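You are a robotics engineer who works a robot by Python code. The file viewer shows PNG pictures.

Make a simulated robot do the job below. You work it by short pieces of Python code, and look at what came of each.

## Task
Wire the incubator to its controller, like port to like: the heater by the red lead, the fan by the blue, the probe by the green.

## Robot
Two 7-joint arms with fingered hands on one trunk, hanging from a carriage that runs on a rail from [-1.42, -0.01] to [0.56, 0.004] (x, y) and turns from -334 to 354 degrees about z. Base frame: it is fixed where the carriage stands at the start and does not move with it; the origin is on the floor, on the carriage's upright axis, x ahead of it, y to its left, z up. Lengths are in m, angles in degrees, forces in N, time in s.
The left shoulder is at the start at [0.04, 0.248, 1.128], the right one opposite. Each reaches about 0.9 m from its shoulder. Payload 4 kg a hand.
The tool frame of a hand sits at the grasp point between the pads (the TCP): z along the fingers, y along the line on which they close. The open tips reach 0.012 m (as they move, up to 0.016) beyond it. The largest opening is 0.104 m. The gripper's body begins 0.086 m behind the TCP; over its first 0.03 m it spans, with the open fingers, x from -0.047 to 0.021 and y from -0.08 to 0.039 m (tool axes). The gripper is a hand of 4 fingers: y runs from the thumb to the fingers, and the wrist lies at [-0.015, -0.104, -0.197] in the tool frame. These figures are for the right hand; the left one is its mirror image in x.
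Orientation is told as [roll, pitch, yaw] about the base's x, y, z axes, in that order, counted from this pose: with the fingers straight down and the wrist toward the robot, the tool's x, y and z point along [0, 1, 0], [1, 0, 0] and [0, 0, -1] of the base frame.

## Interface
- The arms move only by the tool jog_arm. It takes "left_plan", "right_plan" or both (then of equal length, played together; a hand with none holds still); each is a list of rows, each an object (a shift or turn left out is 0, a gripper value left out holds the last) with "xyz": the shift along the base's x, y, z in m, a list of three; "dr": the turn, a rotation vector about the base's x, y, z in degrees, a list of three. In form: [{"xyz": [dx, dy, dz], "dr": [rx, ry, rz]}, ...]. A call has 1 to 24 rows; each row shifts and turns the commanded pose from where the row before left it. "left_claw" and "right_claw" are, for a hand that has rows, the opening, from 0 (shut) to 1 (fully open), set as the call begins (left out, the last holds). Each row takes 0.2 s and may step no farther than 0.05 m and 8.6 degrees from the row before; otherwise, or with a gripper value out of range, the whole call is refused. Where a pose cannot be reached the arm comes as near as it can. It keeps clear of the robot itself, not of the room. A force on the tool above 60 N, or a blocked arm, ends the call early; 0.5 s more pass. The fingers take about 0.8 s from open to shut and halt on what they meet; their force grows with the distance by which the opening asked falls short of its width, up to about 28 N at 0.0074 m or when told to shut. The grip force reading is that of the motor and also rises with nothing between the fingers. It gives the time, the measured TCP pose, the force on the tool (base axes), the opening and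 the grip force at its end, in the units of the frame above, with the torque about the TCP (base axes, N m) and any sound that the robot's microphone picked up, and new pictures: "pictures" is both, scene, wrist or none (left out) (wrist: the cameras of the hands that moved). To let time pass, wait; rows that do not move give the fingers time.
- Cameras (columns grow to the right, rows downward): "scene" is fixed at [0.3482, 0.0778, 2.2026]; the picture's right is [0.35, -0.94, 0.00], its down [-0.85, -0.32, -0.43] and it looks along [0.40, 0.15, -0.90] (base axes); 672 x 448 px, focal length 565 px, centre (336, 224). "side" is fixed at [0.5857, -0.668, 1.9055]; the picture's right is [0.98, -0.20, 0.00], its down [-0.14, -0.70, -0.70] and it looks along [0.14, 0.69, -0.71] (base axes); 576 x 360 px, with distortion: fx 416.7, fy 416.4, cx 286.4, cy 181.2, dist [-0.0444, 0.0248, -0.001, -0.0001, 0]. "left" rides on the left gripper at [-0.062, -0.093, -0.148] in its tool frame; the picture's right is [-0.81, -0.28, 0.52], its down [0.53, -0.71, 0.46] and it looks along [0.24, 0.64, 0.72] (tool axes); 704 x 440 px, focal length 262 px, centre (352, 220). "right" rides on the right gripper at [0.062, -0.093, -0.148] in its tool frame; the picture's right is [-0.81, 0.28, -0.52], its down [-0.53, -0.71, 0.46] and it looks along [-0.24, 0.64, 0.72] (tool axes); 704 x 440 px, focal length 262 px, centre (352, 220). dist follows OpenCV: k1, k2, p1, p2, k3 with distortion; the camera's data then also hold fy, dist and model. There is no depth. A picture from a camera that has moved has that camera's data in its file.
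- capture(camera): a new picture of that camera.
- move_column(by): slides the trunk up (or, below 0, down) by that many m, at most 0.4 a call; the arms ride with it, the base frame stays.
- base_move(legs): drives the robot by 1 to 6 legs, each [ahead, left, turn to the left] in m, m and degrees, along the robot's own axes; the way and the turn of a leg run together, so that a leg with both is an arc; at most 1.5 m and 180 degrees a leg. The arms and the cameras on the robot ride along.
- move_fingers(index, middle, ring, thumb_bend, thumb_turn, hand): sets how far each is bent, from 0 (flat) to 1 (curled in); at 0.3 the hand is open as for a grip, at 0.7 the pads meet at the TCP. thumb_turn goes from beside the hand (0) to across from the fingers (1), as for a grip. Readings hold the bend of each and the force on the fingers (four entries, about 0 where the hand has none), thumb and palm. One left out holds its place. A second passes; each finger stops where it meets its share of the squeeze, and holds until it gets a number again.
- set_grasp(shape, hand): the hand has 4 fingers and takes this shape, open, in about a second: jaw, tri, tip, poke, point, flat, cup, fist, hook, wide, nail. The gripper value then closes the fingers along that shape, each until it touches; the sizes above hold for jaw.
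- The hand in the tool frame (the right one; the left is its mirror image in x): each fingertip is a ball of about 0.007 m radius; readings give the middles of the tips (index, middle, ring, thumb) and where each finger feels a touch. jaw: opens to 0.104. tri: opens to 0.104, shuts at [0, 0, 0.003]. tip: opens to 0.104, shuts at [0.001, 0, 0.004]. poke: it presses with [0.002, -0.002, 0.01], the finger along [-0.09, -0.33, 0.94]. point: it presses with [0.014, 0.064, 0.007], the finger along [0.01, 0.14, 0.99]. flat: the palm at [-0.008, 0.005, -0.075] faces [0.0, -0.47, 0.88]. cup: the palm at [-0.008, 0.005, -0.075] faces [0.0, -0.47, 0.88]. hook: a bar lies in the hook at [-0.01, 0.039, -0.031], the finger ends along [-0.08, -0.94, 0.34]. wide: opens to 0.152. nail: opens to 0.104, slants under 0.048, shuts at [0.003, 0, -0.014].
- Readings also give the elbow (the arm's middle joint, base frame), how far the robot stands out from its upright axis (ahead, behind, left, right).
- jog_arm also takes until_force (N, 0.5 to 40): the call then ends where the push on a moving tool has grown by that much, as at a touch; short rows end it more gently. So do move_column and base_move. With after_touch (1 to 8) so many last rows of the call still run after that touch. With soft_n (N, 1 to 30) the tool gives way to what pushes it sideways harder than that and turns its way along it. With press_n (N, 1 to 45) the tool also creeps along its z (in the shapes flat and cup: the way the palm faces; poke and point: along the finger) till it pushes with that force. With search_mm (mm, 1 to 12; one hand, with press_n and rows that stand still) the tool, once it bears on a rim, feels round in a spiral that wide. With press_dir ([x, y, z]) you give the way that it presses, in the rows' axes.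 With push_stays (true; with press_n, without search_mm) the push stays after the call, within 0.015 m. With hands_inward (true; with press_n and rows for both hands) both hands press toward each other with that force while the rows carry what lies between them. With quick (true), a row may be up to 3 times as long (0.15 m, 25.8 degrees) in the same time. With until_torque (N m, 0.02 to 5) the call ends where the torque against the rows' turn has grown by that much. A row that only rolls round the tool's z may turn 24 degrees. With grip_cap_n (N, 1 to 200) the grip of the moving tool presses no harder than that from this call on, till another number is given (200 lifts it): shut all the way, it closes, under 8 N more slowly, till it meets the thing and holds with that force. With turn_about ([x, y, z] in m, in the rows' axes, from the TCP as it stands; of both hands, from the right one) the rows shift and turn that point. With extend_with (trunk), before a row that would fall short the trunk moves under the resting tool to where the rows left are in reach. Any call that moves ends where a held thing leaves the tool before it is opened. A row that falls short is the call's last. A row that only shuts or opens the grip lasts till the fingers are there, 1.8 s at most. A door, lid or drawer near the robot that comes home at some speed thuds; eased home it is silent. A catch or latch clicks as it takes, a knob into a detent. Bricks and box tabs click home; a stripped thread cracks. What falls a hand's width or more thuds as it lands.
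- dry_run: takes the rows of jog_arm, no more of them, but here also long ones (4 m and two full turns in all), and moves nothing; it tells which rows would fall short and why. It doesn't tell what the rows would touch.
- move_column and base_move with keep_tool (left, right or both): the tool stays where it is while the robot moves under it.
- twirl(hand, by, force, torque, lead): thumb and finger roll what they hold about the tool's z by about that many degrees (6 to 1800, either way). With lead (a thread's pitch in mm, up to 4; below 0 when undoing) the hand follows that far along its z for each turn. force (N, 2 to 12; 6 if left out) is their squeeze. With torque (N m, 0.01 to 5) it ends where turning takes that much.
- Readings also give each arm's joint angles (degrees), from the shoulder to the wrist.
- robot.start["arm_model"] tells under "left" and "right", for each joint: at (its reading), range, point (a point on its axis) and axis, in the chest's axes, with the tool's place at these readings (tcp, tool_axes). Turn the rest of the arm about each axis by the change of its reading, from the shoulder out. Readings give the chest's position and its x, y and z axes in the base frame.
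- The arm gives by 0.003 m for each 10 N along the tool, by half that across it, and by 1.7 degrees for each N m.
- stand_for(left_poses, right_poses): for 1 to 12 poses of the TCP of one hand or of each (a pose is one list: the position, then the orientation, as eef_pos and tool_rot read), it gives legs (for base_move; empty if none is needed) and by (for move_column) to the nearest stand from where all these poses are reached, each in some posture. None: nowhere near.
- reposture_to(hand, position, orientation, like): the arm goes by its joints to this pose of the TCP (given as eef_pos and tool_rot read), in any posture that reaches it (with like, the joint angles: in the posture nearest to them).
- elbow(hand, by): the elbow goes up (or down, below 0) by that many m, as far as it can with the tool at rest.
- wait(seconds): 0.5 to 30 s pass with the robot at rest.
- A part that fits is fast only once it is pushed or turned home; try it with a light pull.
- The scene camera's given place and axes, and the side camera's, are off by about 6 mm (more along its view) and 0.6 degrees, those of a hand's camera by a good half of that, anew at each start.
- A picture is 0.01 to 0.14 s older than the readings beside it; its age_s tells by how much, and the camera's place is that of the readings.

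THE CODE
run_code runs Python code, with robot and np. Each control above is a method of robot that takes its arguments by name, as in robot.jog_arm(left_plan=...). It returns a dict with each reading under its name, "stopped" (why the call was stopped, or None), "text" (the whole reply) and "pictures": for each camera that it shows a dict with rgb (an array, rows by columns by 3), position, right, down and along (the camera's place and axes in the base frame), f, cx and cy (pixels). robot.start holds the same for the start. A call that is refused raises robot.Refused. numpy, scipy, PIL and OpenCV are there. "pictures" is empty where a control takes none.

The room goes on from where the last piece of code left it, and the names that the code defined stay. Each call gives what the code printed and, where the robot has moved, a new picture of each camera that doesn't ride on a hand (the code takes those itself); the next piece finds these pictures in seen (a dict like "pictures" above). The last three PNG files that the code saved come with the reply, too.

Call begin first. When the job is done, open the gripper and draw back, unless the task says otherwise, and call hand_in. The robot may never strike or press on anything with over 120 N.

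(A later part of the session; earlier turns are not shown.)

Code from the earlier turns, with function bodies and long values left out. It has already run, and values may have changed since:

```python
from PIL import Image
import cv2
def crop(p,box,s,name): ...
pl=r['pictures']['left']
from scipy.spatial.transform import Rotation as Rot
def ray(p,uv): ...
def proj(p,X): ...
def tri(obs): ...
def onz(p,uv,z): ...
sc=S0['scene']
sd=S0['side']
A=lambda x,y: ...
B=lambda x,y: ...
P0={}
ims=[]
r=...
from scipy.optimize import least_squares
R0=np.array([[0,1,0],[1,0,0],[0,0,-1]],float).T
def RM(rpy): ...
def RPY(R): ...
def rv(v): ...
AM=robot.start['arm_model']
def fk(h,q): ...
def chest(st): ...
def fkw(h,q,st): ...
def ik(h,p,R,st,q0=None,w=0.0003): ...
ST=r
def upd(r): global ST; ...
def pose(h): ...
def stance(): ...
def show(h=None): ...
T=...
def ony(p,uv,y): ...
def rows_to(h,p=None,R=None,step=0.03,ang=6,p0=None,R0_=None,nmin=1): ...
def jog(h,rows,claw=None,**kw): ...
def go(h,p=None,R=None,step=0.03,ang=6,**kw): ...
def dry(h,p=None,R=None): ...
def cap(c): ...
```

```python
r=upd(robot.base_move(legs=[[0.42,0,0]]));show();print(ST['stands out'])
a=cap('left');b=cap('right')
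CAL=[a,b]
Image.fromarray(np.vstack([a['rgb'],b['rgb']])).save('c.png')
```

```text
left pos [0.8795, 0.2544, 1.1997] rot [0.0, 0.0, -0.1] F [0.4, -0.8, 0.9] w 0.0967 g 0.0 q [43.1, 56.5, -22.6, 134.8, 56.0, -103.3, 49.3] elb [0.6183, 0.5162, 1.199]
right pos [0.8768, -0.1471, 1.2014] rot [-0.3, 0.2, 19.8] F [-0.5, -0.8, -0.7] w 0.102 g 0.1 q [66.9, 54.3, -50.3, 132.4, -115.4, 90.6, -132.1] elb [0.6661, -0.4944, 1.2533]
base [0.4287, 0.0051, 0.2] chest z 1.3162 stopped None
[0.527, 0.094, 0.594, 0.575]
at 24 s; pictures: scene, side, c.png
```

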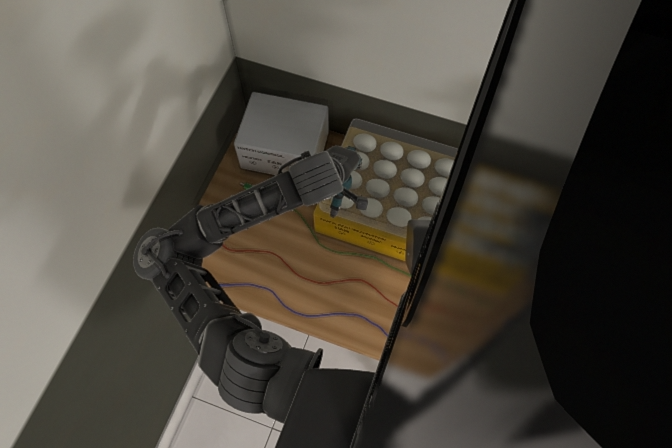

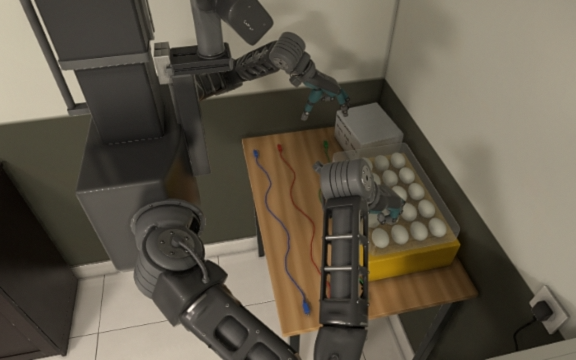

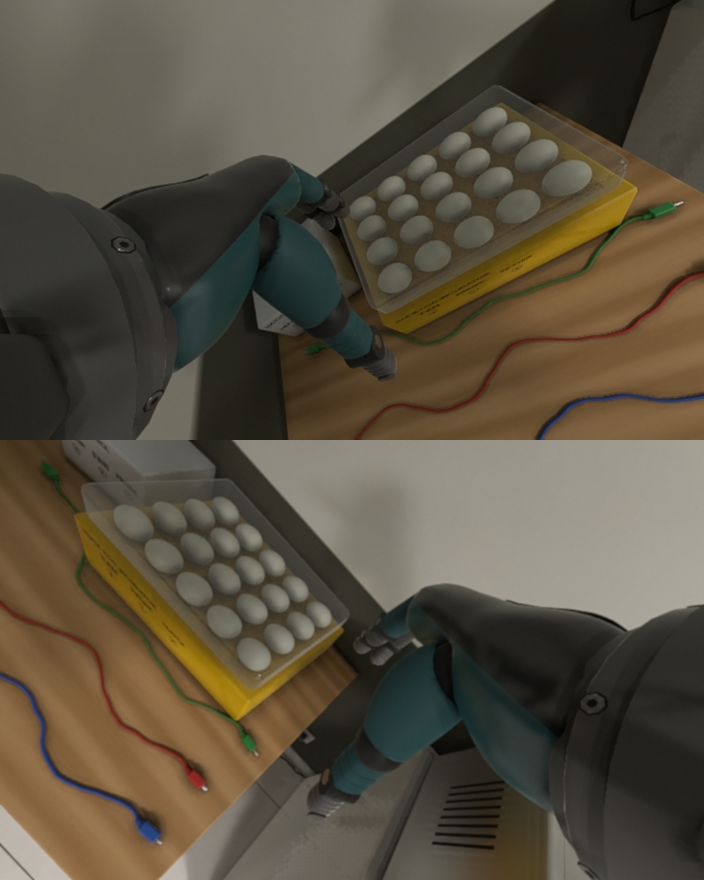

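```python
go('left',[0.80,0.28,1.1],[0,0,0]);go('left',[0.80,0.28,0.92],[0,0,0]);show('left')
robot.wait(seconds=0.5);a=cap('left');CAL.append(a)
go('left',[0.82,0.20,0.92],[0,0,40]);show('left')
robot.wait(seconds=0.5);b=cap('left');CAL.append(b)
crop(a,(0,0,704,440),2,'a.png');crop(b,(0,0,704,440),2,'b.png')
```

```text
off target [ 0.0388 -0.0117  0.0477]
off target [ 0.0377 -0.0084  0.2183]
left pos [0.8377, 0.2716, 1.1383] rot [0.0, 0.0, -0.1] F [0.3, 0.3, -0.2] w 0.0967 g 0.1 q [19.7, 69.3, -12.2, 144.0, 54.2, -89.5, 53.2] elb [0.5413, 0.5507, 1.2133]
base [0.4291, 0.005, 0.2] chest z 1.3162 stopped None
off target [0.0196 0.0669 0.2119]
left pos [0.8396, 0.2669, 1.1319] rot [-0.2, 0.5, 1.6] F [-0.2, 0.0, -0.1] w 0.0967 g 0.1 q [20.8, 67.6, -14.9, 143.8, 51.8, -90.9, 54.9] elb [0.5434, 0.5465, 1.2038]
base [0.4291, 0.0051, 0.2] chest z 1.3162 stopped None
at 30 s; pictures: scene, side, a.png, b.png
```

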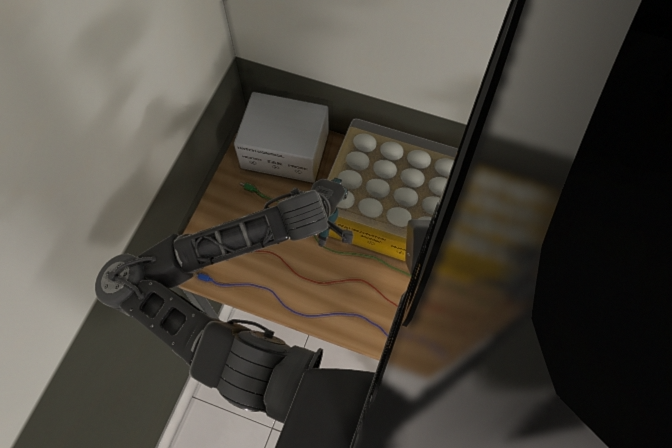

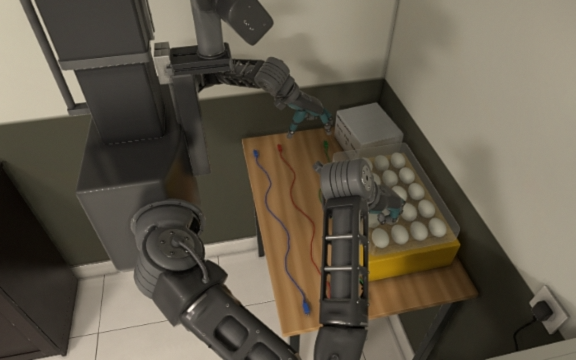

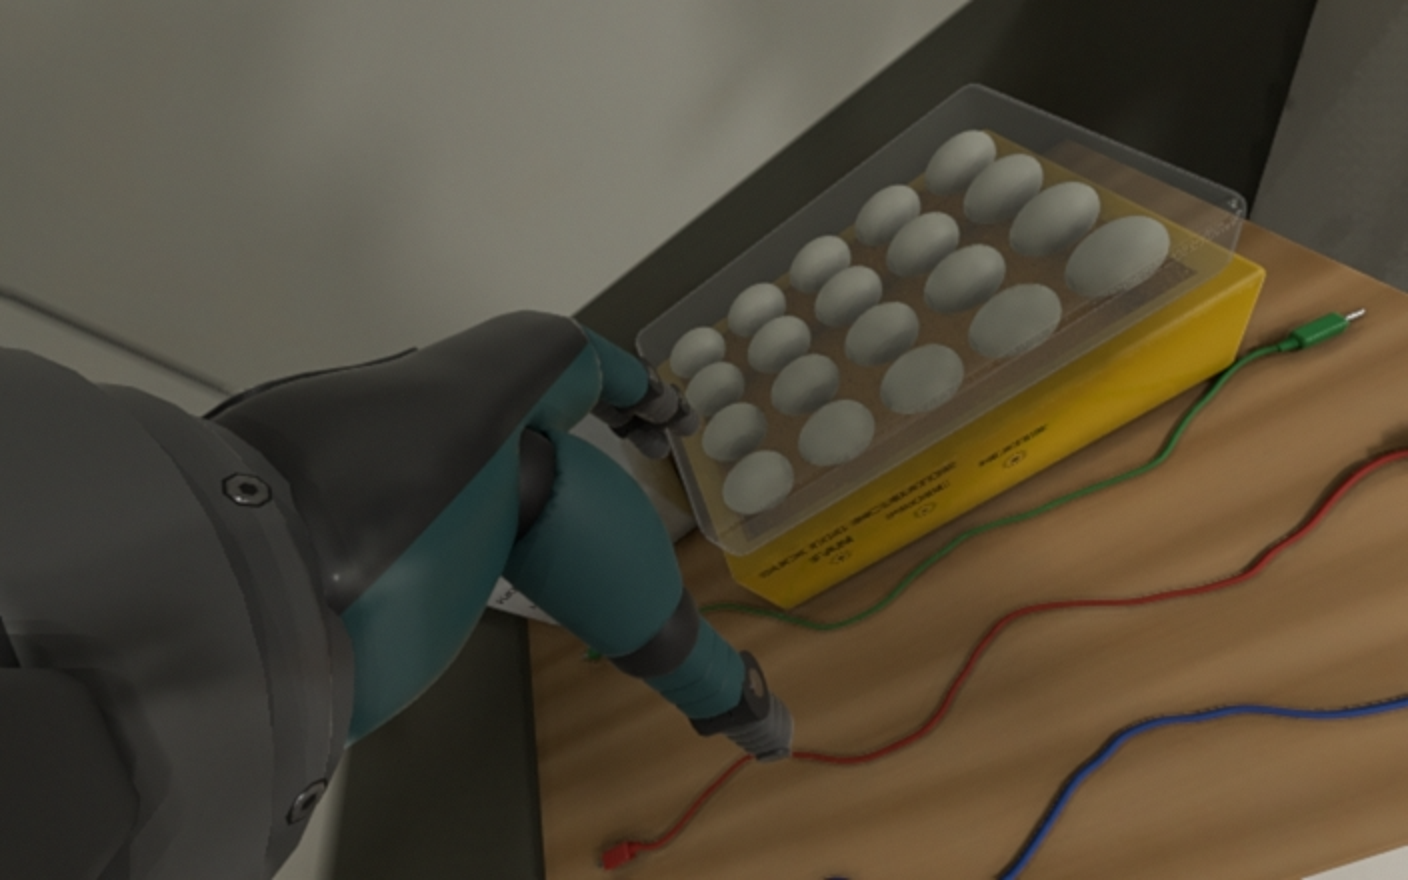

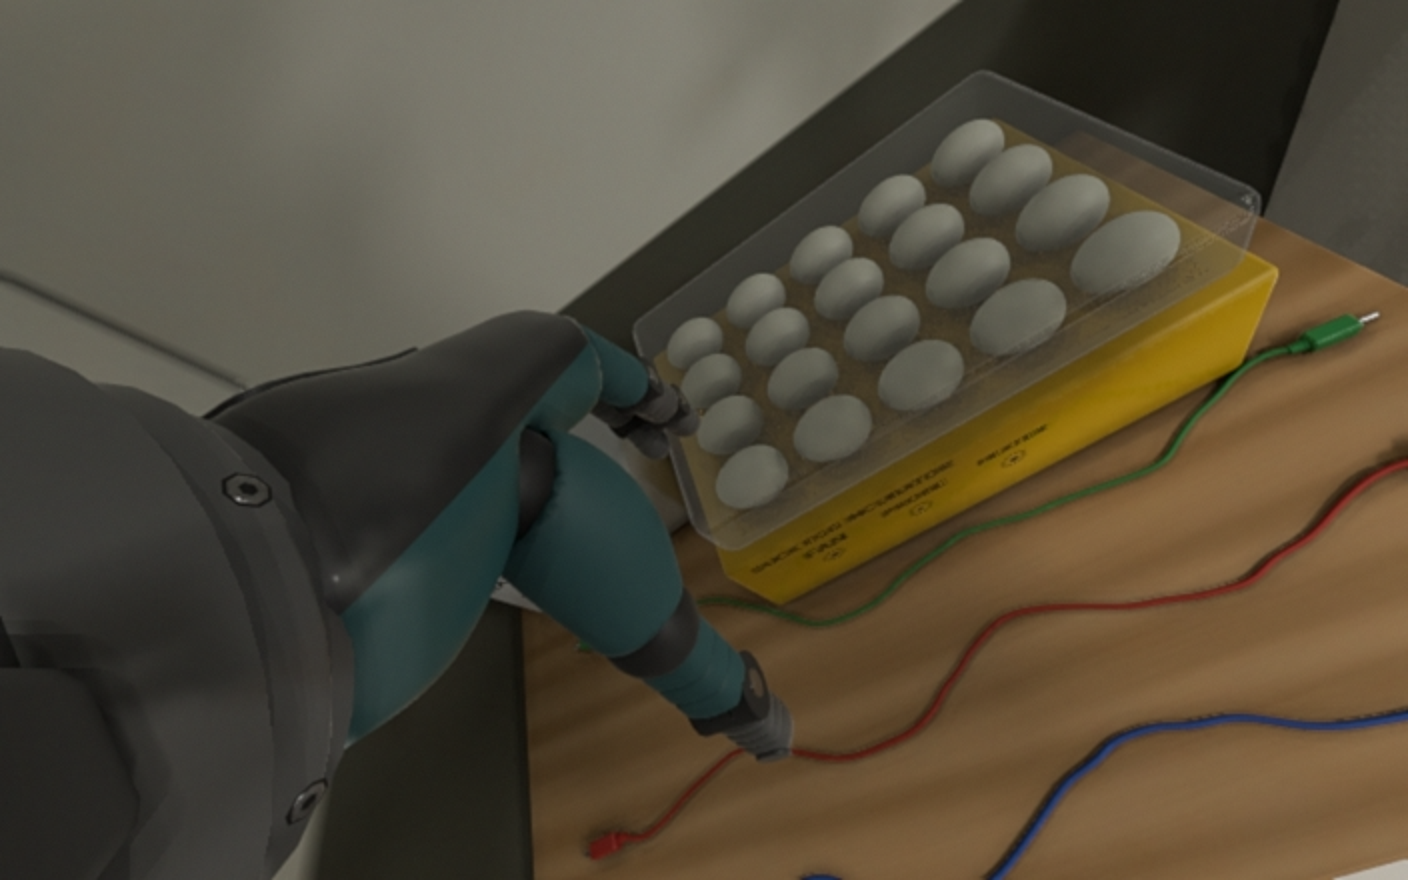

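```python
print(ST['text'][:600])
class Short(Exception):pass
def go(h,p=None,R=None,step=0.03,ang=6,**kw):
    if R is not None and np.shape(R)==(3,):R=RM(R)
    rows=rows_to(h,p,R,step,ang)
    for i in range(0,len(rows),24):
        r=jog(h,rows[i:i+24],**kw)
        if r['stopped']:
            print('STOPPED',r['stopped'])
            if 'until_force' in kw: return r
            show(h);raise Short(r['stopped'])
    a,Ra=pose(h)
    ea=0 if R is None else np.degrees(np.linalg.norm(Rot.from_matrix(R@Ra.T).as_rotvec()))
    if (p is not None and np.linalg.norm(a-p)>0.006) or ea>3:
        show(h);print(r['text'][:300]);raise Short(f'off {a-p if p is not None else 0} {ea}')
    return r
CAL=CAL[:3]
print(dry('left',[0.84,0.28,0.95],[0,0,0]))
go('left',[0.84,0.28,0.98],[0,0,0]);show('left')
go('left',[0.80,0.28,0.92],[0,0,0]);show('left')
robot.wait(seconds=0.5);a=cap('left');CAL.append(a)
go('left',[0.82,0.20,0.92],[0,0,40]);show('left')
robot.wait(seconds=0.5);b=cap('left');CAL.append(b)
crop(a,(0,0,704,440),2,'a.png');crop(b,(0,0,704,440),2,'b.png')
```

```text
time: 29.3
left_eef_pos: [0.8396, 0.2669, 1.1319]
left_tool_rot: [-0.2, 0.5, 1.6]
left_force: [-0.2, 0.0, -0.1]
left_torque: [0.02, -0.02, -0.02]
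left_grip_width: 0.0967
left_grasp_force: 0.1
left_shape: tri
left_bend: [0.31, 0.3, 0.95, 0.33, 0.97]
left_finger forces: [0.0, 0.1, 0.0, 0.1, 0.0, 0.0]
left_fingertips: [[-0.0088, 0.0593, 0.0027], [0.0089, 0.0588, 0.0032], [0.0251, -0.0073, -0.0554], [-0.0003, -0.0586, 0.0022]]
left_joint angles: [20.8, 67.6, -14.9, 143.8, 51.8, -90.9, 54.9]
left_elbow: [0.5434, 0.5465, 1.2038]
left hand out of reach, approached as far as the arm can: row 1 (row 1:
every row is in reach
left fingertips at the last pose, as now bent (base frame): [[0.897, 0.271, 0.944], [0.898, 0.289, 0.943], [0.832, 0.304, 1.002], [0.78, 0.279, 0.945]]
left pos [0.8388, 0.2798, 0.975] rot [0.2, 0.3, -0.1] F [-1.1, 0.2, 0.6] w 0.0967 g 0.1 q [-2.2, 69.0, -21.6, 136.9, 28.7, -68.0, 56.3] elb [0.4921, 0.5502, 1.1888]
base [0.4291, 0.0051, 0.2] chest z 1.3162 stopped None
left pos [0.8015, 0.2799, 0.9221] rot [-0.2, -0.4, -0.1] F [0.1, 0.1, -0.5] w 0.0967 g 0.1 q [-14.5, 70.6, -22.7, 137.2, 15.6, -60.1, 63.8] elb [0.465, 0.5534, 1.1952]
base [0.4291, 0.0051, 0.2] chest z 1.3162 stopped None
left pos [0.8194, 0.2004, 0.9191] rot [-0.1, -0.1, 40.3] F [0.4, 0.0, -0.2] w 0.0967 g 0.0 q [2.8, 31.5, -38.7, 129.3, -11.2, -105.8, 80.2] elb [0.5072, 0.4017, 1.032]
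base [0.4291, 0.0051, 0.2] chest z 1.3179 stopped None
at 38 s; pictures: scene, side, a.png, b.png
```

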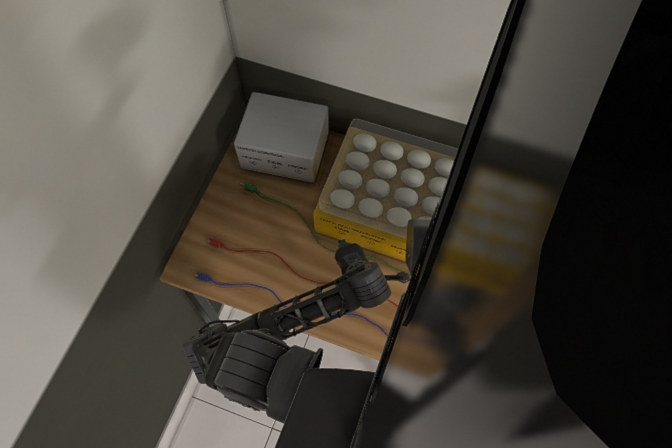

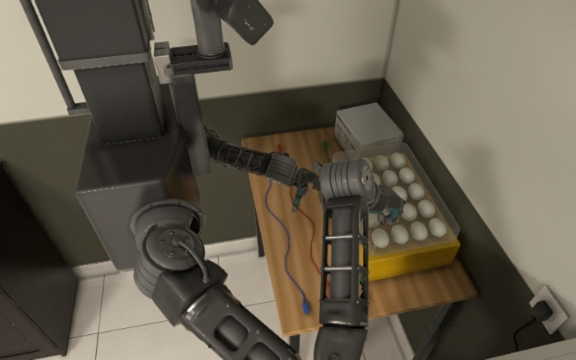

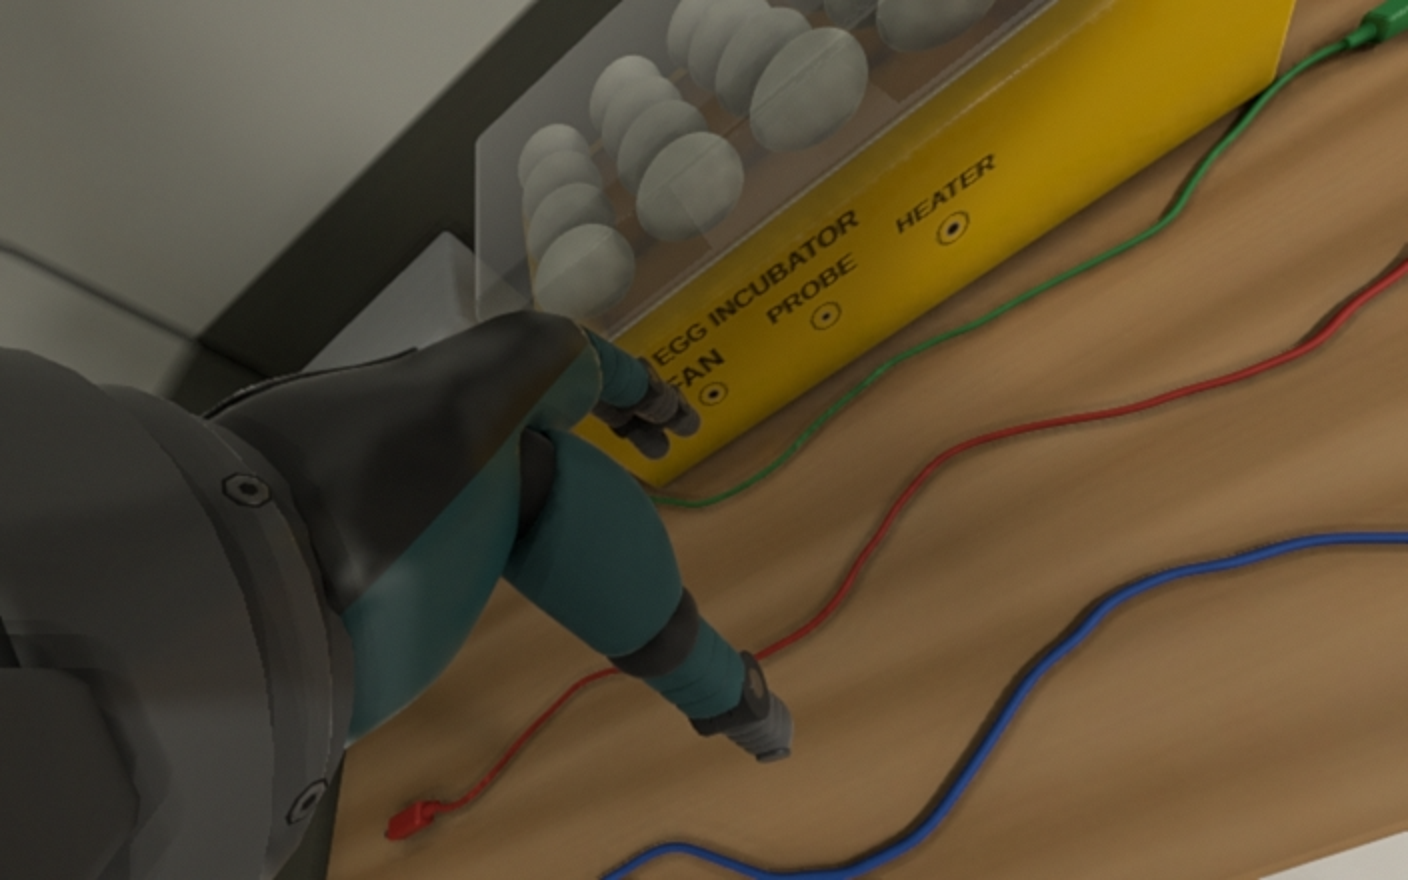

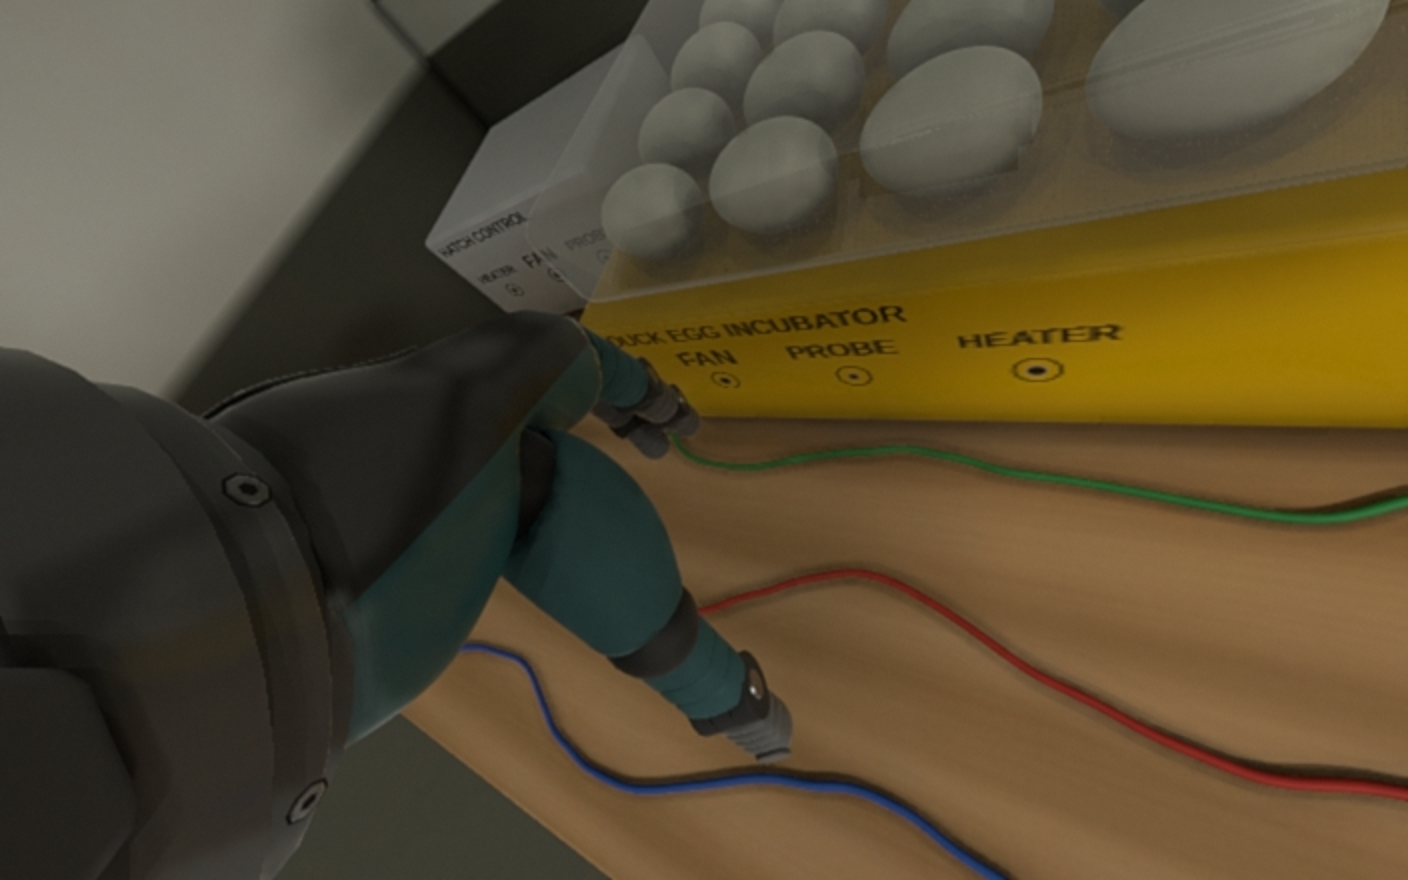

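```python
jog('left',[{}]*3,claw=0.25)
def snap(h,lst=None):
    upd(robot.wait(seconds=0.5));a=cap(h)
    if lst is not None:lst.append(a)
    return a
for p,o in [([0.84,0.20,0.90],[0,-15,60]),([0.86,0.27,0.89],[0,-30,20]),([0.86,0.33,0.89],[0,-35,0]),([0.85,0.27,0.90],[0,-25,-25]),([0.87,0.36,0.92],[0,-10,20])]:
    go('left',p,o);show('left');snap('left',CAL)
Image.fromarray(np.vstack([np.hstack([CAL[5]['rgb'],CAL[6]['rgb']]),np.hstack([CAL[7]['rgb'],CAL[8]['rgb']]),np.hstack([CAL[9]['rgb'],CAL[9]['rgb']*0])])).save('a.png')
```

```text
left pos [0.8385, 0.2, 0.8996] rot [-0.1, -15.0, 60.1] F [-0.2, 0.3, -0.1] w 0.0266 g 0.0 q [2.7, 16.8, -42.2, 114.7, -39.7, -112.2, 88.3] elb [0.5066, 0.3276, 1.0034]
base [0.4291, 0.0051, 0.2] chest z 1.3177 stopped None
left pos [0.8596, 0.2705, 0.8906] rot [0.2, -30.0, 20.0] F [0.4, 0.5, 0.4] w 0.0266 g 0.2 q [-13.0, 45.9, -36.8, 123.9, -42.6, -68.0, 88.0] elb [0.4371, 0.4713, 1.0782]
base [0.4291, 0.0051, 0.2] chest z 1.3175 stopped None
left pos [0.8622, 0.3303, 0.8911] rot [-0.4, -35.4, 0.1] F [-0.3, -1.3, 0.2] w 0.0266 g 0.1 q [-22.6, 67.4, -29.6, 120.0, -55.8, -42.7, 113.6] elb [0.4416, 0.5463, 1.1772]
base [0.4291, 0.0051, 0.2] chest z 1.3178 stopped None
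left pos [0.8495, 0.2694, 0.8999] rot [0.3, -24.9, -25.3] F [-0.1, -0.1, -0.3] w 0.0266 g 0.0 q [-11.1, 76.6, -36.2, 123.0, -37.7, -19.5, 96.5] elb [0.475, 0.5619, 1.2207]
base [0.4291, 0.0051, 0.2] chest z 1.3178 stopped None
left pos [0.8692, 0.359, 0.9192] rot [0.0, -9.9, 20.2] F [0.8, 0.0, -0.9] w 0.0266 g 0.1 q [0.4, 73.7, -36.0, 127.6, 4.9, -63.5, 87.2] elb [0.4944, 0.5571, 1.2085]
base [0.4291, 0.0051, 0.2] chest z 1.3178 stopped None
at 53 s; pictures: scene, side, a.png
```

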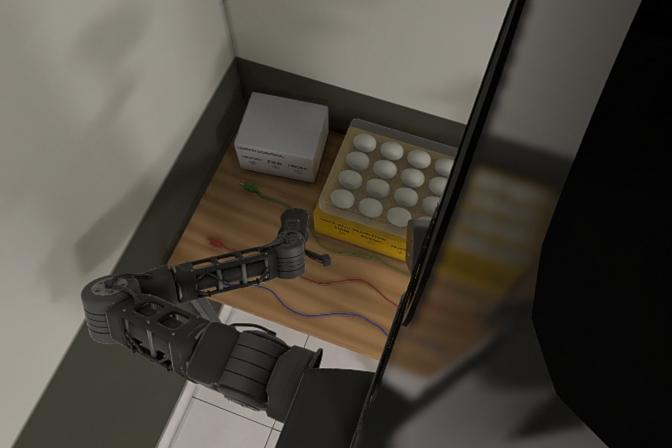

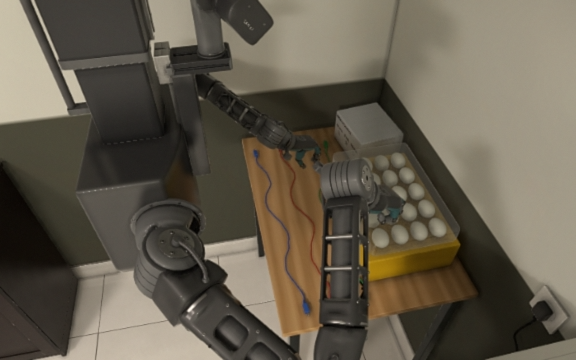

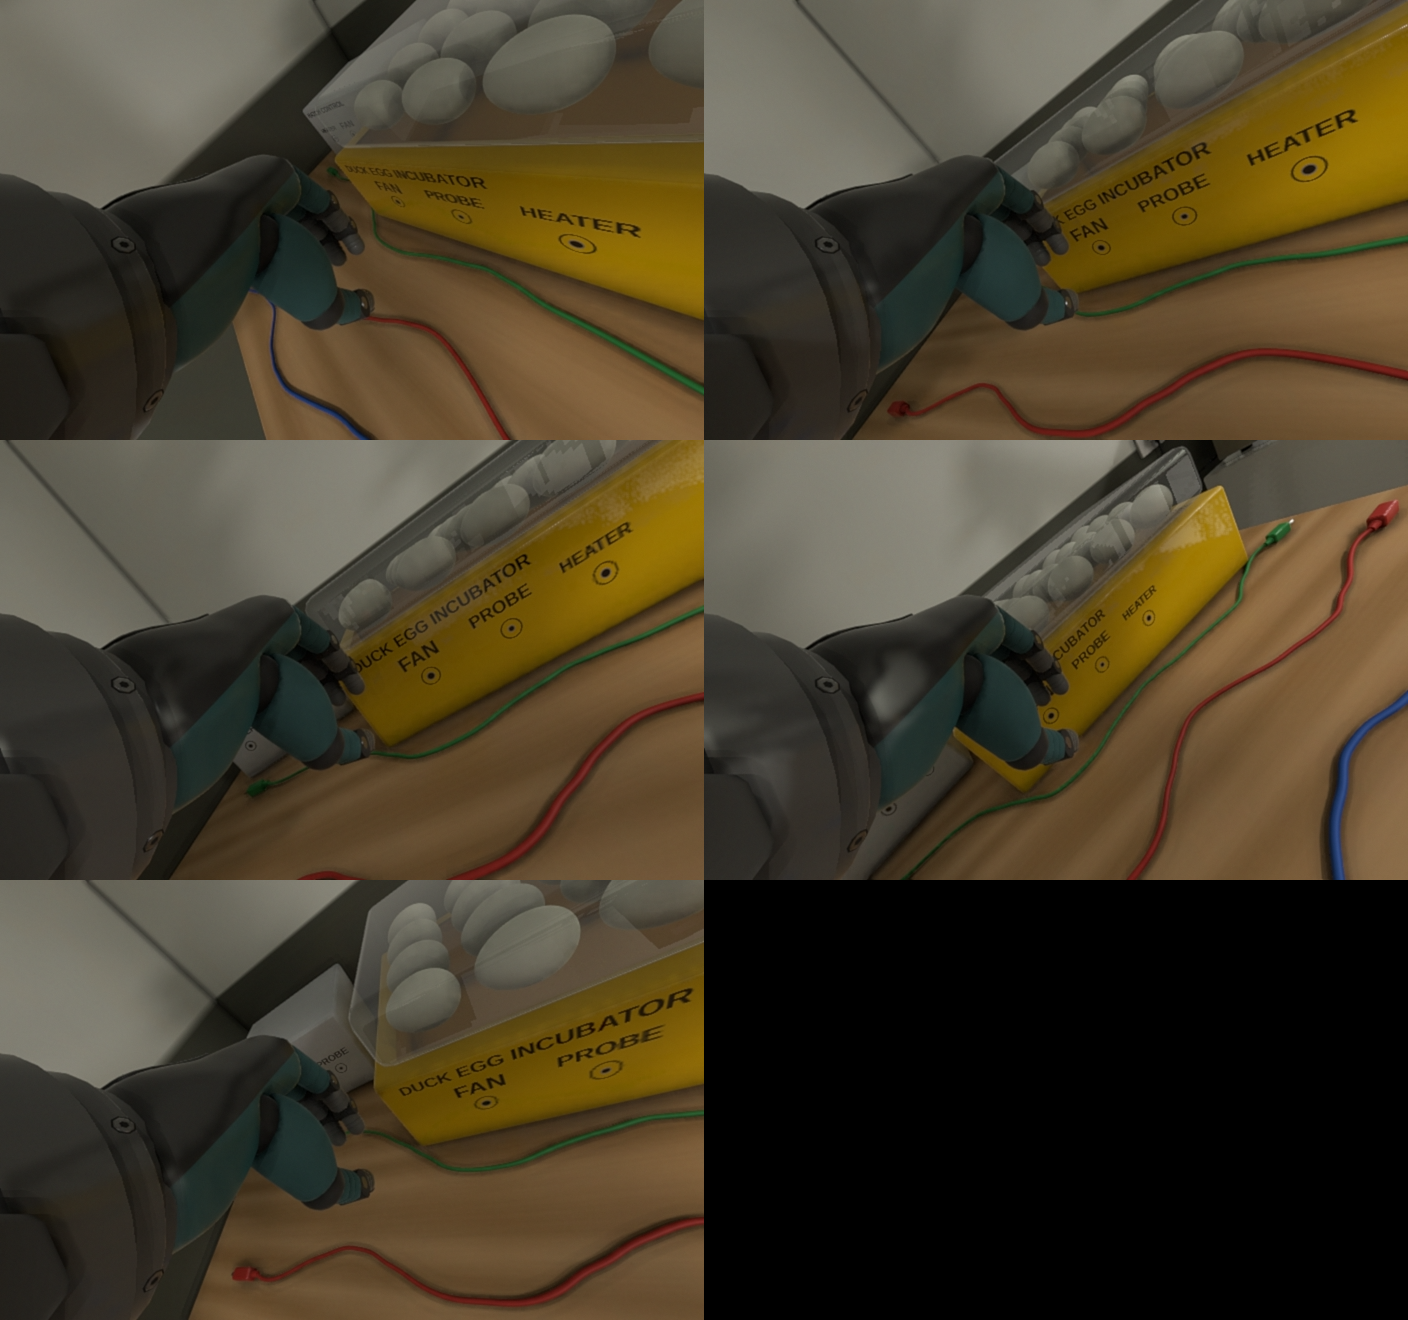

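```python
go('left',[0.88,0.48,0.92],[0,-15,35])
for p,o in [([0.96,0.55,0.90],[0,-20,40]),([0.98,0.59,0.89],[0,-30,30]),([0.96,0.57,0.90],[0,-20,15]),([0.97,0.56,0.90],[0,-15,70]),([0.99,0.56,0.90],[0,0,60])]:
    go('left',p,o);show('left');snap('left',CAL)
Image.fromarray(np.vstack([np.hstack([CAL[10]['rgb'],CAL[11]['rgb']]),np.hstack([CAL[12]['rgb'],CAL[13]['rgb']]),np.hstack([CAL[14]['rgb'],CAL[9]['rgb']*0])])).save('a.png')
```

```text
left pos [0.9606, 0.5484, 0.9014] rot [0.2, -20.0, 40.2] F [-0.3, -0.2, 0.0] w 0.0266 g 0.1 q [7.2, 68.2, -33.5, 98.5, 0.0, -55.6, 93.0] elb [0.5138, 0.545, 1.1818]
base [0.4291, 0.0051, 0.2] chest z 1.3175 stopped None
left pos [0.9811, 0.5887, 0.8895] rot [0.2, -30.2, 29.9] F [0.0, -0.2, 0.2] w 0.0266 g 0.1 q [2.8, 67.0, -31.3, 88.6, -21.3, -37.8, 104.0] elb [0.5013, 0.5422, 1.1768]
base [0.4291, 0.0051, 0.2] chest z 1.3175 stopped None
left pos [0.9593, 0.5718, 0.9] rot [0.3, -20.0, 15.0] F [0.0, -1.0, -0.3] w 0.0266 g 0.1 q [4.6, 79.0, -37.4, 92.1, -3.5, -21.6, 92.8] elb [0.5005, 0.5646, 1.2381]
base [0.4291, 0.0051, 0.2] chest z 1.3175 stopped None
left pos [0.97, 0.5585, 0.8995] rot [-0.3, -14.8, 69.8] F [0.6, 0.1, 0.1] w 0.0266 g 0.0 q [22.0, 54.5, -36.3, 87.5, 5.0, -82.3, 96.6] elb [0.5694, 0.5035, 1.1369]
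base [0.4291, 0.0051, 0.2] chest z 1.3178 stopped None
left pos [0.9903, 0.5593, 0.901] rot [-0.1, -0.3, 60.0] F [0.2, -0.1, -0.7] w 0.0266 g 0.1 q [25.7, 55.8, -32.4, 81.1, 23.6, -72.7, 77.6] elb [0.5762, 0.5106, 1.1523]
base [0.4291, 0.0051, 0.2] chest z 1.3178 stopped None
at 64 s; pictures: scene, side, a.png
```

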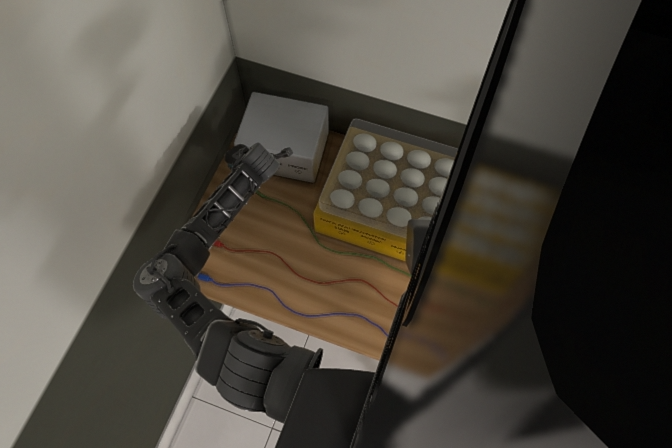

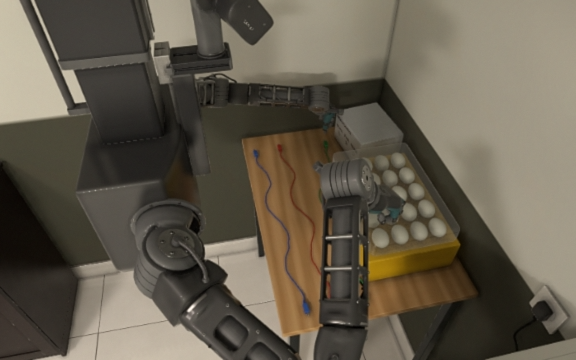

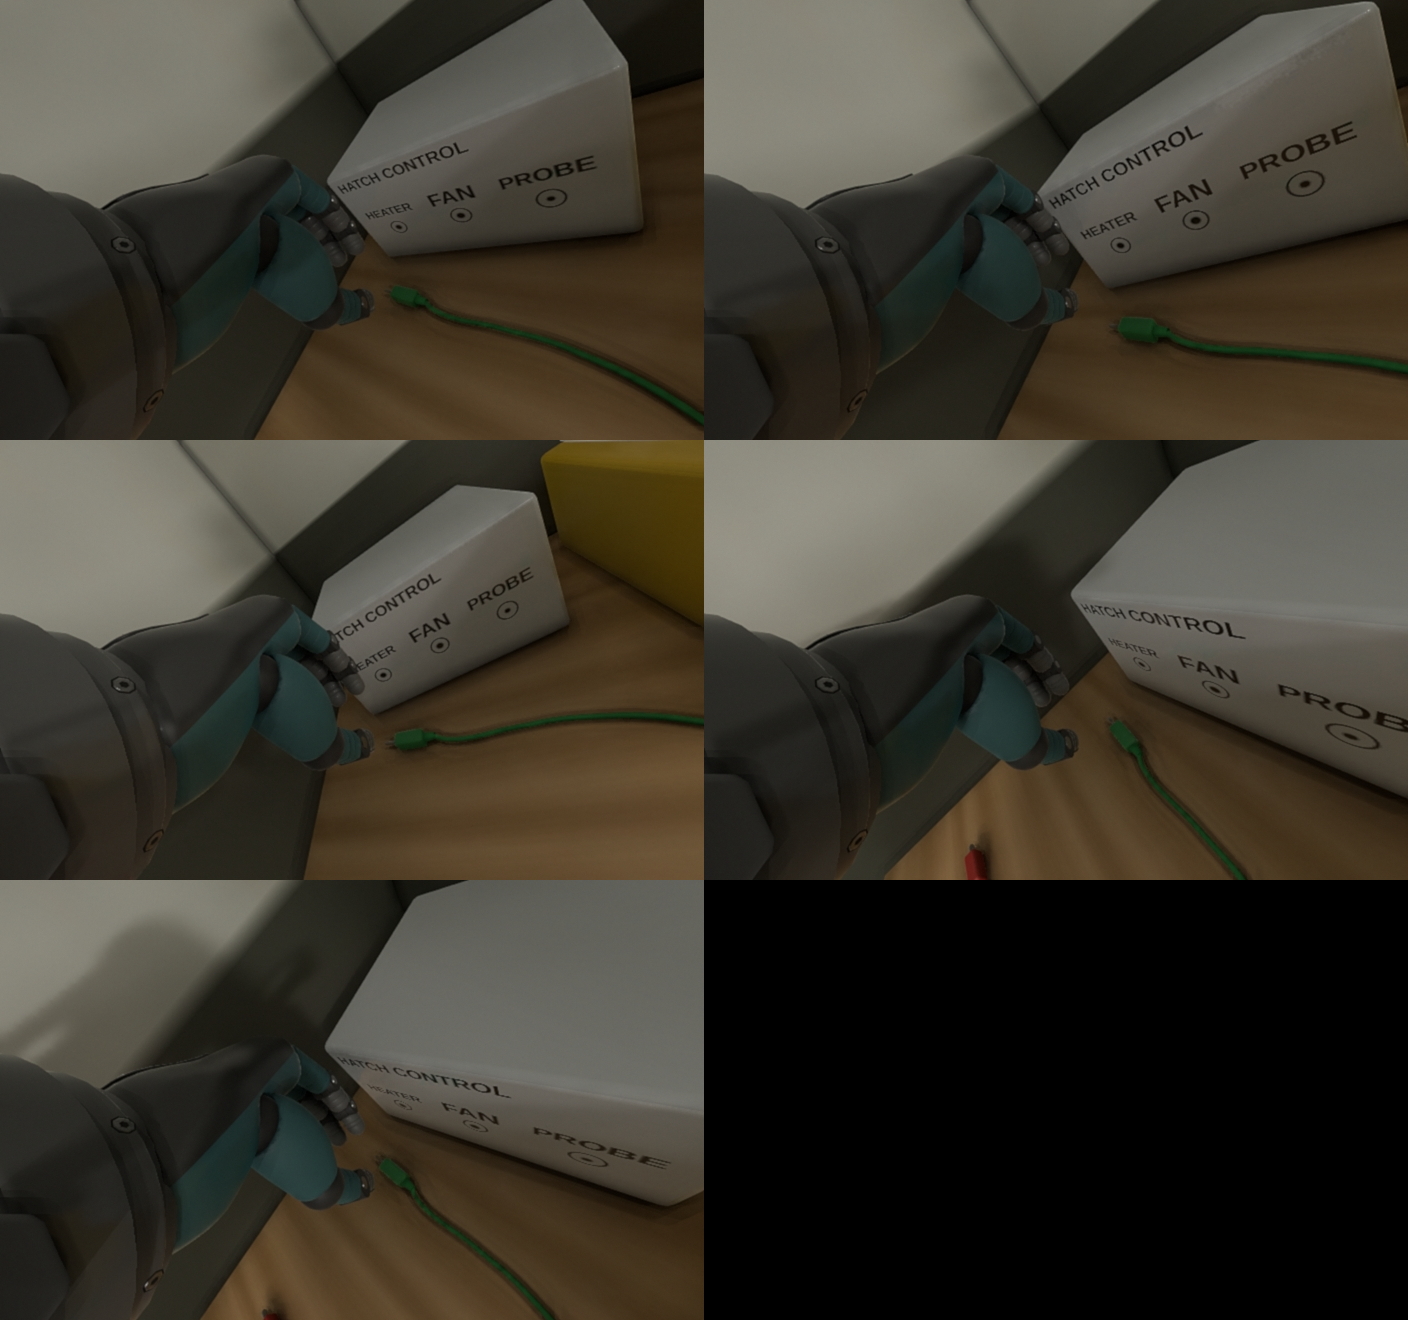

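```python
def blob(p,uv,r=3):
    g=p['rgb'].astype(float)[:,:,:2].mean(2)
    u,v=int(round(uv[0])),int(round(uv[1]))
    gs=cv2.GaussianBlur(g,(0,0),0.8)
    w=gs[v-2:v+3,u-2:u+3];j,i=np.unravel_index(w.argmin(),w.shape);u+=i-2;v+=j-2
    w=g[v-r:v+r+1,u-r:u+r+1];bg=np.percentile(w,80);d=np.clip(bg-w-0.25*(bg-w.min()),0,None)
    yy,xx=np.mgrid[-r:r+1,-r:r+1]
    return np.array([u+(d*xx).sum()/d.sum(),v+(d*yy).sum()/d.sum()])
def camR(p): return np.array([p['right'],p['down'],p['along']]).T
for p in CAL[3:8]: print(p['R'].T@(p['position']-p['tcp']),(p['R'].T@camR(p))[:,2])
raw={3:{'iFAN':(356,197),'iPROBE':(413,158),'iHEAT':(476,114)},4:{'iFAN':(362,190),'iPROBE':(427,188),'iHEAT':(518,185),'cHEAT':(257,145)},
5:{'iFAN':(398,201),'iPROBE':(461,216),'iHEAT':(576,244)},6:{'iFAN':(397,247),'iPROBE':(480,216),'iHEAT':(605,169)},
7:{'iFAN':(431,236),'iPROBE':(511,188),'iHEAT':(605,133),'cHEAT':(251,305)},8:{'iFAN':(347,275),'iPROBE':(398,224),'iHEAT':(444,178)},
9:{'iFAN':(486,222),'iPROBE':(605,190),'cPROBE':(341,188)},
10:{'cHEAT':(399,227),'cFAN':(461,215),'cPROBE':(550,198)},11:{'cHEAT':(416,245),'cFAN':(491,220),'cPROBE':(600,184)},
12:{'cHEAT':(383,235),'cFAN':(440,205),'cPROBE':(507,170)},13:{'cHEAT':(437,224),'cFAN':(510,249),'cPROBE':(646,296)},14:{'cHEAT':(402,225),'cFAN':(474,246),'cPROBE':(587,279)}}
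OBS=[]
for i,d in raw.items():
    for k,uv in d.items():
        OBS.append((i,k,blob(CAL[i],uv,4 if (k=='iHEAT' and i in(5,6,7)) else 3)))
names=['iFAN','iPROBE','iHEAT','cHEAT','cFAN','cPROBE']
for k in names: print(k,tri([(CAL[i],uv) for i,kk,uv in OBS if kk==k]))
```

```text
[-0.0604 -0.0928 -0.1479] [0.2452 0.6447 0.724 ]
[-0.0625 -0.0915 -0.1495] [0.2433 0.6433 0.7259]
[-0.0626 -0.0923 -0.1467] [0.2444 0.6474 0.722 ]
[-0.0617 -0.092  -0.1479] [0.2416 0.6453 0.7248]
[-0.0605 -0.0913 -0.1477] [0.2451 0.644  0.7247]
iFAN (array([0.9341, 0.2776, 0.8489]), [[0.7, 0.3], [-0.3, -1.4], [-0.6, -2.1], [-1.4, 0.7], [1.4, 0.8], [1.4, 0.3], [0.7, 0.2]])
iPROBE (array([0.9358, 0.1978, 0.8483]), [[0.7, 0.2], [-0.4, -1.8], [-1.1, -3.0], [-1.5, 1.0], [2.2, 0.9], [1.7, 0.2], [1.0, -0.0]])
iHEAT (array([0.937 , 0.1179, 0.8483]), [[0.8, -0.0], [-1.3, -2.2], [-1.7, -4.4], [-1.5, 1.2], [3.6, 0.3], [2.0, -0.2]])
cHEAT (array([1.048 , 0.5824, 0.8495]), [[-0.1, -1.1], [0.8, 0.1], [-0.7, 0.8], [0.1, 1.4], [1.6, -0.4], [-0.8, -1.3], [-1.4, 0.4]])
cFAN (array([1.0576, 0.5188, 0.8492]), [[-0.7, 0.4], [1.5, 1.2], [1.8, -0.8], [-0.8, -2.5], [-1.4, -0.3]])
cPROBE (array([1.066 , 0.4546, 0.8495]), [[0.4, -0.3], [-1.2, 0.5], [0.3, 1.1], [2.7, -1.4], [-3.2, -3.6], [-2.0, 0.1]])
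at 64 s; pictures: none, as the robot has not moved
```

```python
def adj(p,d):
    q=dict(p);C=camR(p);q['position']=p['position']+C@d[:3];C2=C@Rot.from_rotvec(d[3:6]).as_matrix()
    q['right'],q['down'],q['along']=C2.T;return q
def fromread(p,mt,mR):
    q=dict(p);q['position']=p['tcp']+p['R']@mt;q['right'],q['down'],q['along']=(p['R']@mR).T;return q
L=[p for p in CAL[3:]]
mt=np.mean([p['R'].T@(p['position']-p['tcp']) for p in L],0)
mR=Rot.from_matrix([p['R'].T@camR(p) for p in L]).mean().as_matrix()
print(mt,mR)
for p in L: print((p['R'].T@(p['position']-p['tcp'])-mt)*1000,np.degrees(Rot.from_matrix(mR.T@p['R'].T@camR(p)).as_rotvec()))
def BA(cams):
    def f(x):
        d=x[:6];X=x[6:].reshape(-1,3)
        return np.r_[np.concatenate([proj(adj(cams[i],d),X[names.index(k)])-uv for i,k,uv in OBS]),d[:3]/0.004*0.3,d[3:]/0.007*0.3]
    x0=np.r_[np.zeros(6),np.concatenate([P0[k] for k in names])]
    s=least_squares(f,x0,x_scale=0.001)
    print('rms',np.sqrt(np.mean(s.fun[:-6]**2)),'d',s.x[:3]*1000,np.degrees(s.x[3:6]));print(s.x[6:].reshape(-1,3))
    cov=np.linalg.inv(s.jac.T@s.jac)*np.mean(s.fun[:-6]**2);print(np.sqrt(np.diag(cov))[:9]*1000)
    return s
s1=BA(CAL)
s2=BA([fromread(p,mt,mR) for p in CAL])
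```

```text
[-0.0615 -0.0916 -0.148 ] [[-0.8106  0.5327  0.2432]
 [-0.2754 -0.7133  0.6445]
 [ 0.5168  0.4555  0.7249]]
[ 1.1388 -1.1312  0.0575] [-0.029  -0.121  -0.0405]
[-0.9848  0.1649 -1.4522] [-0.0825  0.0443  0.0583]
[-1.0793 -0.6289  1.2736] [ 0.1532 -0.1827  0.0994]
[-0.1896 -0.3303  0.1245] [ 0.0833  0.059  -0.1271]
[1.046  0.3173 0.346 ] [-0.0717 -0.0874  0.0132]
[ 0.8976 -0.5097 -0.9332] [-0.0785 -0.0907 -0.0062]
[ 0.5603  0.8383 -0.9351] [-0.0004 -0.007  -0.0338]
[-2.0585 -0.0262  0.4468] [0.0332 0.0661 0.0199]
[-0.0859  0.7938 -0.2026] [-0.0274  0.0888  0.108 ]
[ 1.683  -0.2748  0.7907] [ 0.0184  0.1364 -0.0416]
[ 0.1353 -0.4688  0.1516] [-0.0349  0.0908 -0.0608]
[-1.063   1.2555  0.3326] [0.0364 0.0032 0.0112]
rms 0.5779050592636441 d [ 2.2792  1.0973 -2.1558] [ 0.6444  0.5224 -0.1753]
[[0.9371 0.2728 0.8467]
 [0.9373 0.1919 0.8472]
 [0.9373 0.1115 0.8481]
 [1.053  0.5794 0.8472]
 [1.0614 0.5149 0.8472]
 [1.0693 0.4496 0.8476]]
[0.8636 0.8718 0.4765 2.3836 2.2371 2.4322 0.5195 0.4394 0.7845]
rms 0.5827146239313479 d [ 1.0983 -1.9817 -2.3788] [0.184  0.2208 0.1223]
[[0.9345 0.2732 0.8505]
 [0.9354 0.1935 0.8502]
 [0.9359 0.1137 0.8507]
 [1.0505 0.58   0.8508]
 [1.0591 0.516  0.8508]
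 [1.0676 0.4514 0.8506]]
[0.8551 0.8733 0.4765 2.4167 2.2495 2.4625 0.5148 0.4346 0.7813]
at 64 s; pictures: none, as the robot has not moved
```

```python
go('left',[0.92,0.50,1.0],[0,0,50])
jog('right',[{}]*3,claw=0.25)
go('right',[0.85,-0.20,1.0],[0,0,10]);show('right')
CR=[]
for p,o in [([0.82,-0.20,0.88],[0,-10,0]),([0.90,-0.20,0.84],[0,-25,0]),([0.84,-0.16,0.85],[0,0,25])]:
    go('right',p,o);show('right');snap('right',CR)
for n,p in zip('abc',CR): crop(p,(0,0,480,440),2.6,n+'.png')
```

```text
right pos [0.8516, -0.2008, 0.9975] rot [0.0, -0.2, 10.0] F [-0.5, -1.6, 0.4] w 0.0232 g 0.0 q [41.0, 68.7, -63.1, 136.9, -147.3, 68.2, -118.9] elb [0.5708, -0.5383, 1.2187]
base [0.4291, 0.0051, 0.2] chest z 1.3156 stopped None
right pos [0.8376, -0.1992, 0.9513] rot [-0.3, -3.9, 6.0] F [0.6, 0.4, 1.0] w 0.0232 g 0.1 q [44.0, 68.8, -78.2, 136.4, -164.0, 65.3, -105.0] elb [0.5738, -0.538, 1.218]
base [0.4291, 0.0051, 0.2] chest z 1.3159 stopped None
time: 70.0
left_eef_pos: [0.9175, 0.5014, 0.9982]
left_tool_rot: [0.2, 0.0, 50.4]
left_force: [0.2, -1.0, 0.5]
left_torque: [0.0, -0.02, 0.01]
left_grip_width: 0.0266
left_grasp_force: 0.1
left_shape: tri
left_bend: [0.6, 0.6, 0.95, 0.6, 1.0]
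left_finger forces: [0.0, 0.0, 0.0, 0.1, 0.0, 0.0]
left_f
Traceback (most recent call last):
  File "code14", line 7, in <module>
    go('right',p,o);show('right');snap('right',CR)
    ~~^^^^^^^^^^^^^
  File "code9", line 16, in go
    show(h);print(r['text'][:300]);raise Short(f'off {a-p if p is not None else 0} {ea}')
                                   ^^^^^^^^^^^^^^^^^^^^^^^^^^^^^^^^^^^^^^^^^^^^^^^^^^^^^^
Short: off [0.0176 0.0008 0.0713] 8.534049445557498
at 70 s; pictures: scene, side
```

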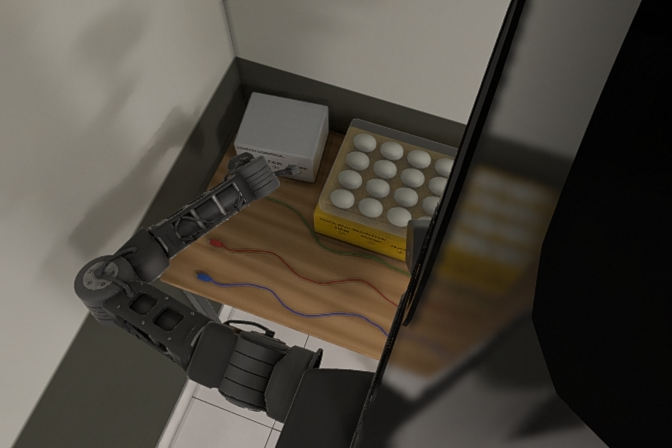

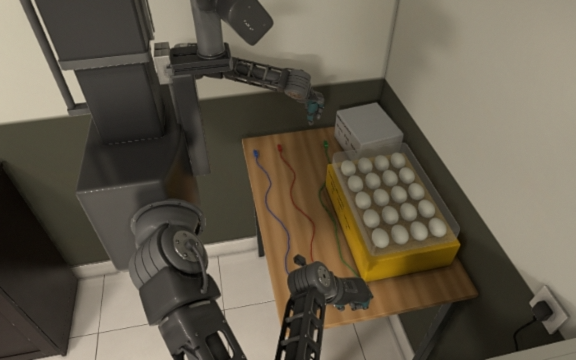

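```python
def tail(r=None):
    t=(r or ST)['text'].split('\n')
    skip=('time','left_','right_','trunk travel','robot x','stands out','chest')
    print('\n'.join(l for l in t if not l.startswith(skip)))
tail()
go('right',[0.87,-0.17,1.05],[0,0,10]);go('right',[0.90,-0.12,1.15],[0,-10,10]);show('right')
q=ST['right_joint angles'];like=q[:4]+[q[4]+180,-q[5],q[6]+180]
print(like)
try:
    upd(robot.reposture_to(hand='right',position=[0.90,-0.12,1.15],orientation=[0,-10,10],like=like));show('right');tail()
except robot.Refused as e: print('refused',e)
```

```text
right hand out of reach, approached as far as the arm can: row 3 (row 3: joint 5 at its end (1 is at the shoulder); short by 0.025 m and 3.0 degrees)
right joints allow a turn about the tool's z of: [0.0, -40.0]
right pos [0.8995, -0.1209, 1.1491] rot [0.3, -10.1, 9.7] F [0.8, -0.6, 1.4] w 0.0232 g 0.0 q [68.2, 54.0, -66.3, 136.1, -138.2, 84.0, -113.6] elb [0.673, -0.4922, 1.2478]
base [0.4291, 0.0051, 0.2] chest z 1.3153 stopped None
[68.2, 54.0, -66.3, 136.1, 41.80000000000001, -84.0, 66.4]
right pos [0.9005, -0.1217, 1.1508] rot [0.3, -10.0, 10.1] F [-0.9, 0.3, 0.2] w 0.0232 g 0.0 q [66.2, 53.0, -64.0, 135.9, 41.6, -85.0, 65.1] elb [0.6708, -0.4863, 1.2417]
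base [0.4291, 0.0051, 0.2] chest z 1.315 stopped None
at 78 s; pictures: scene, side
```

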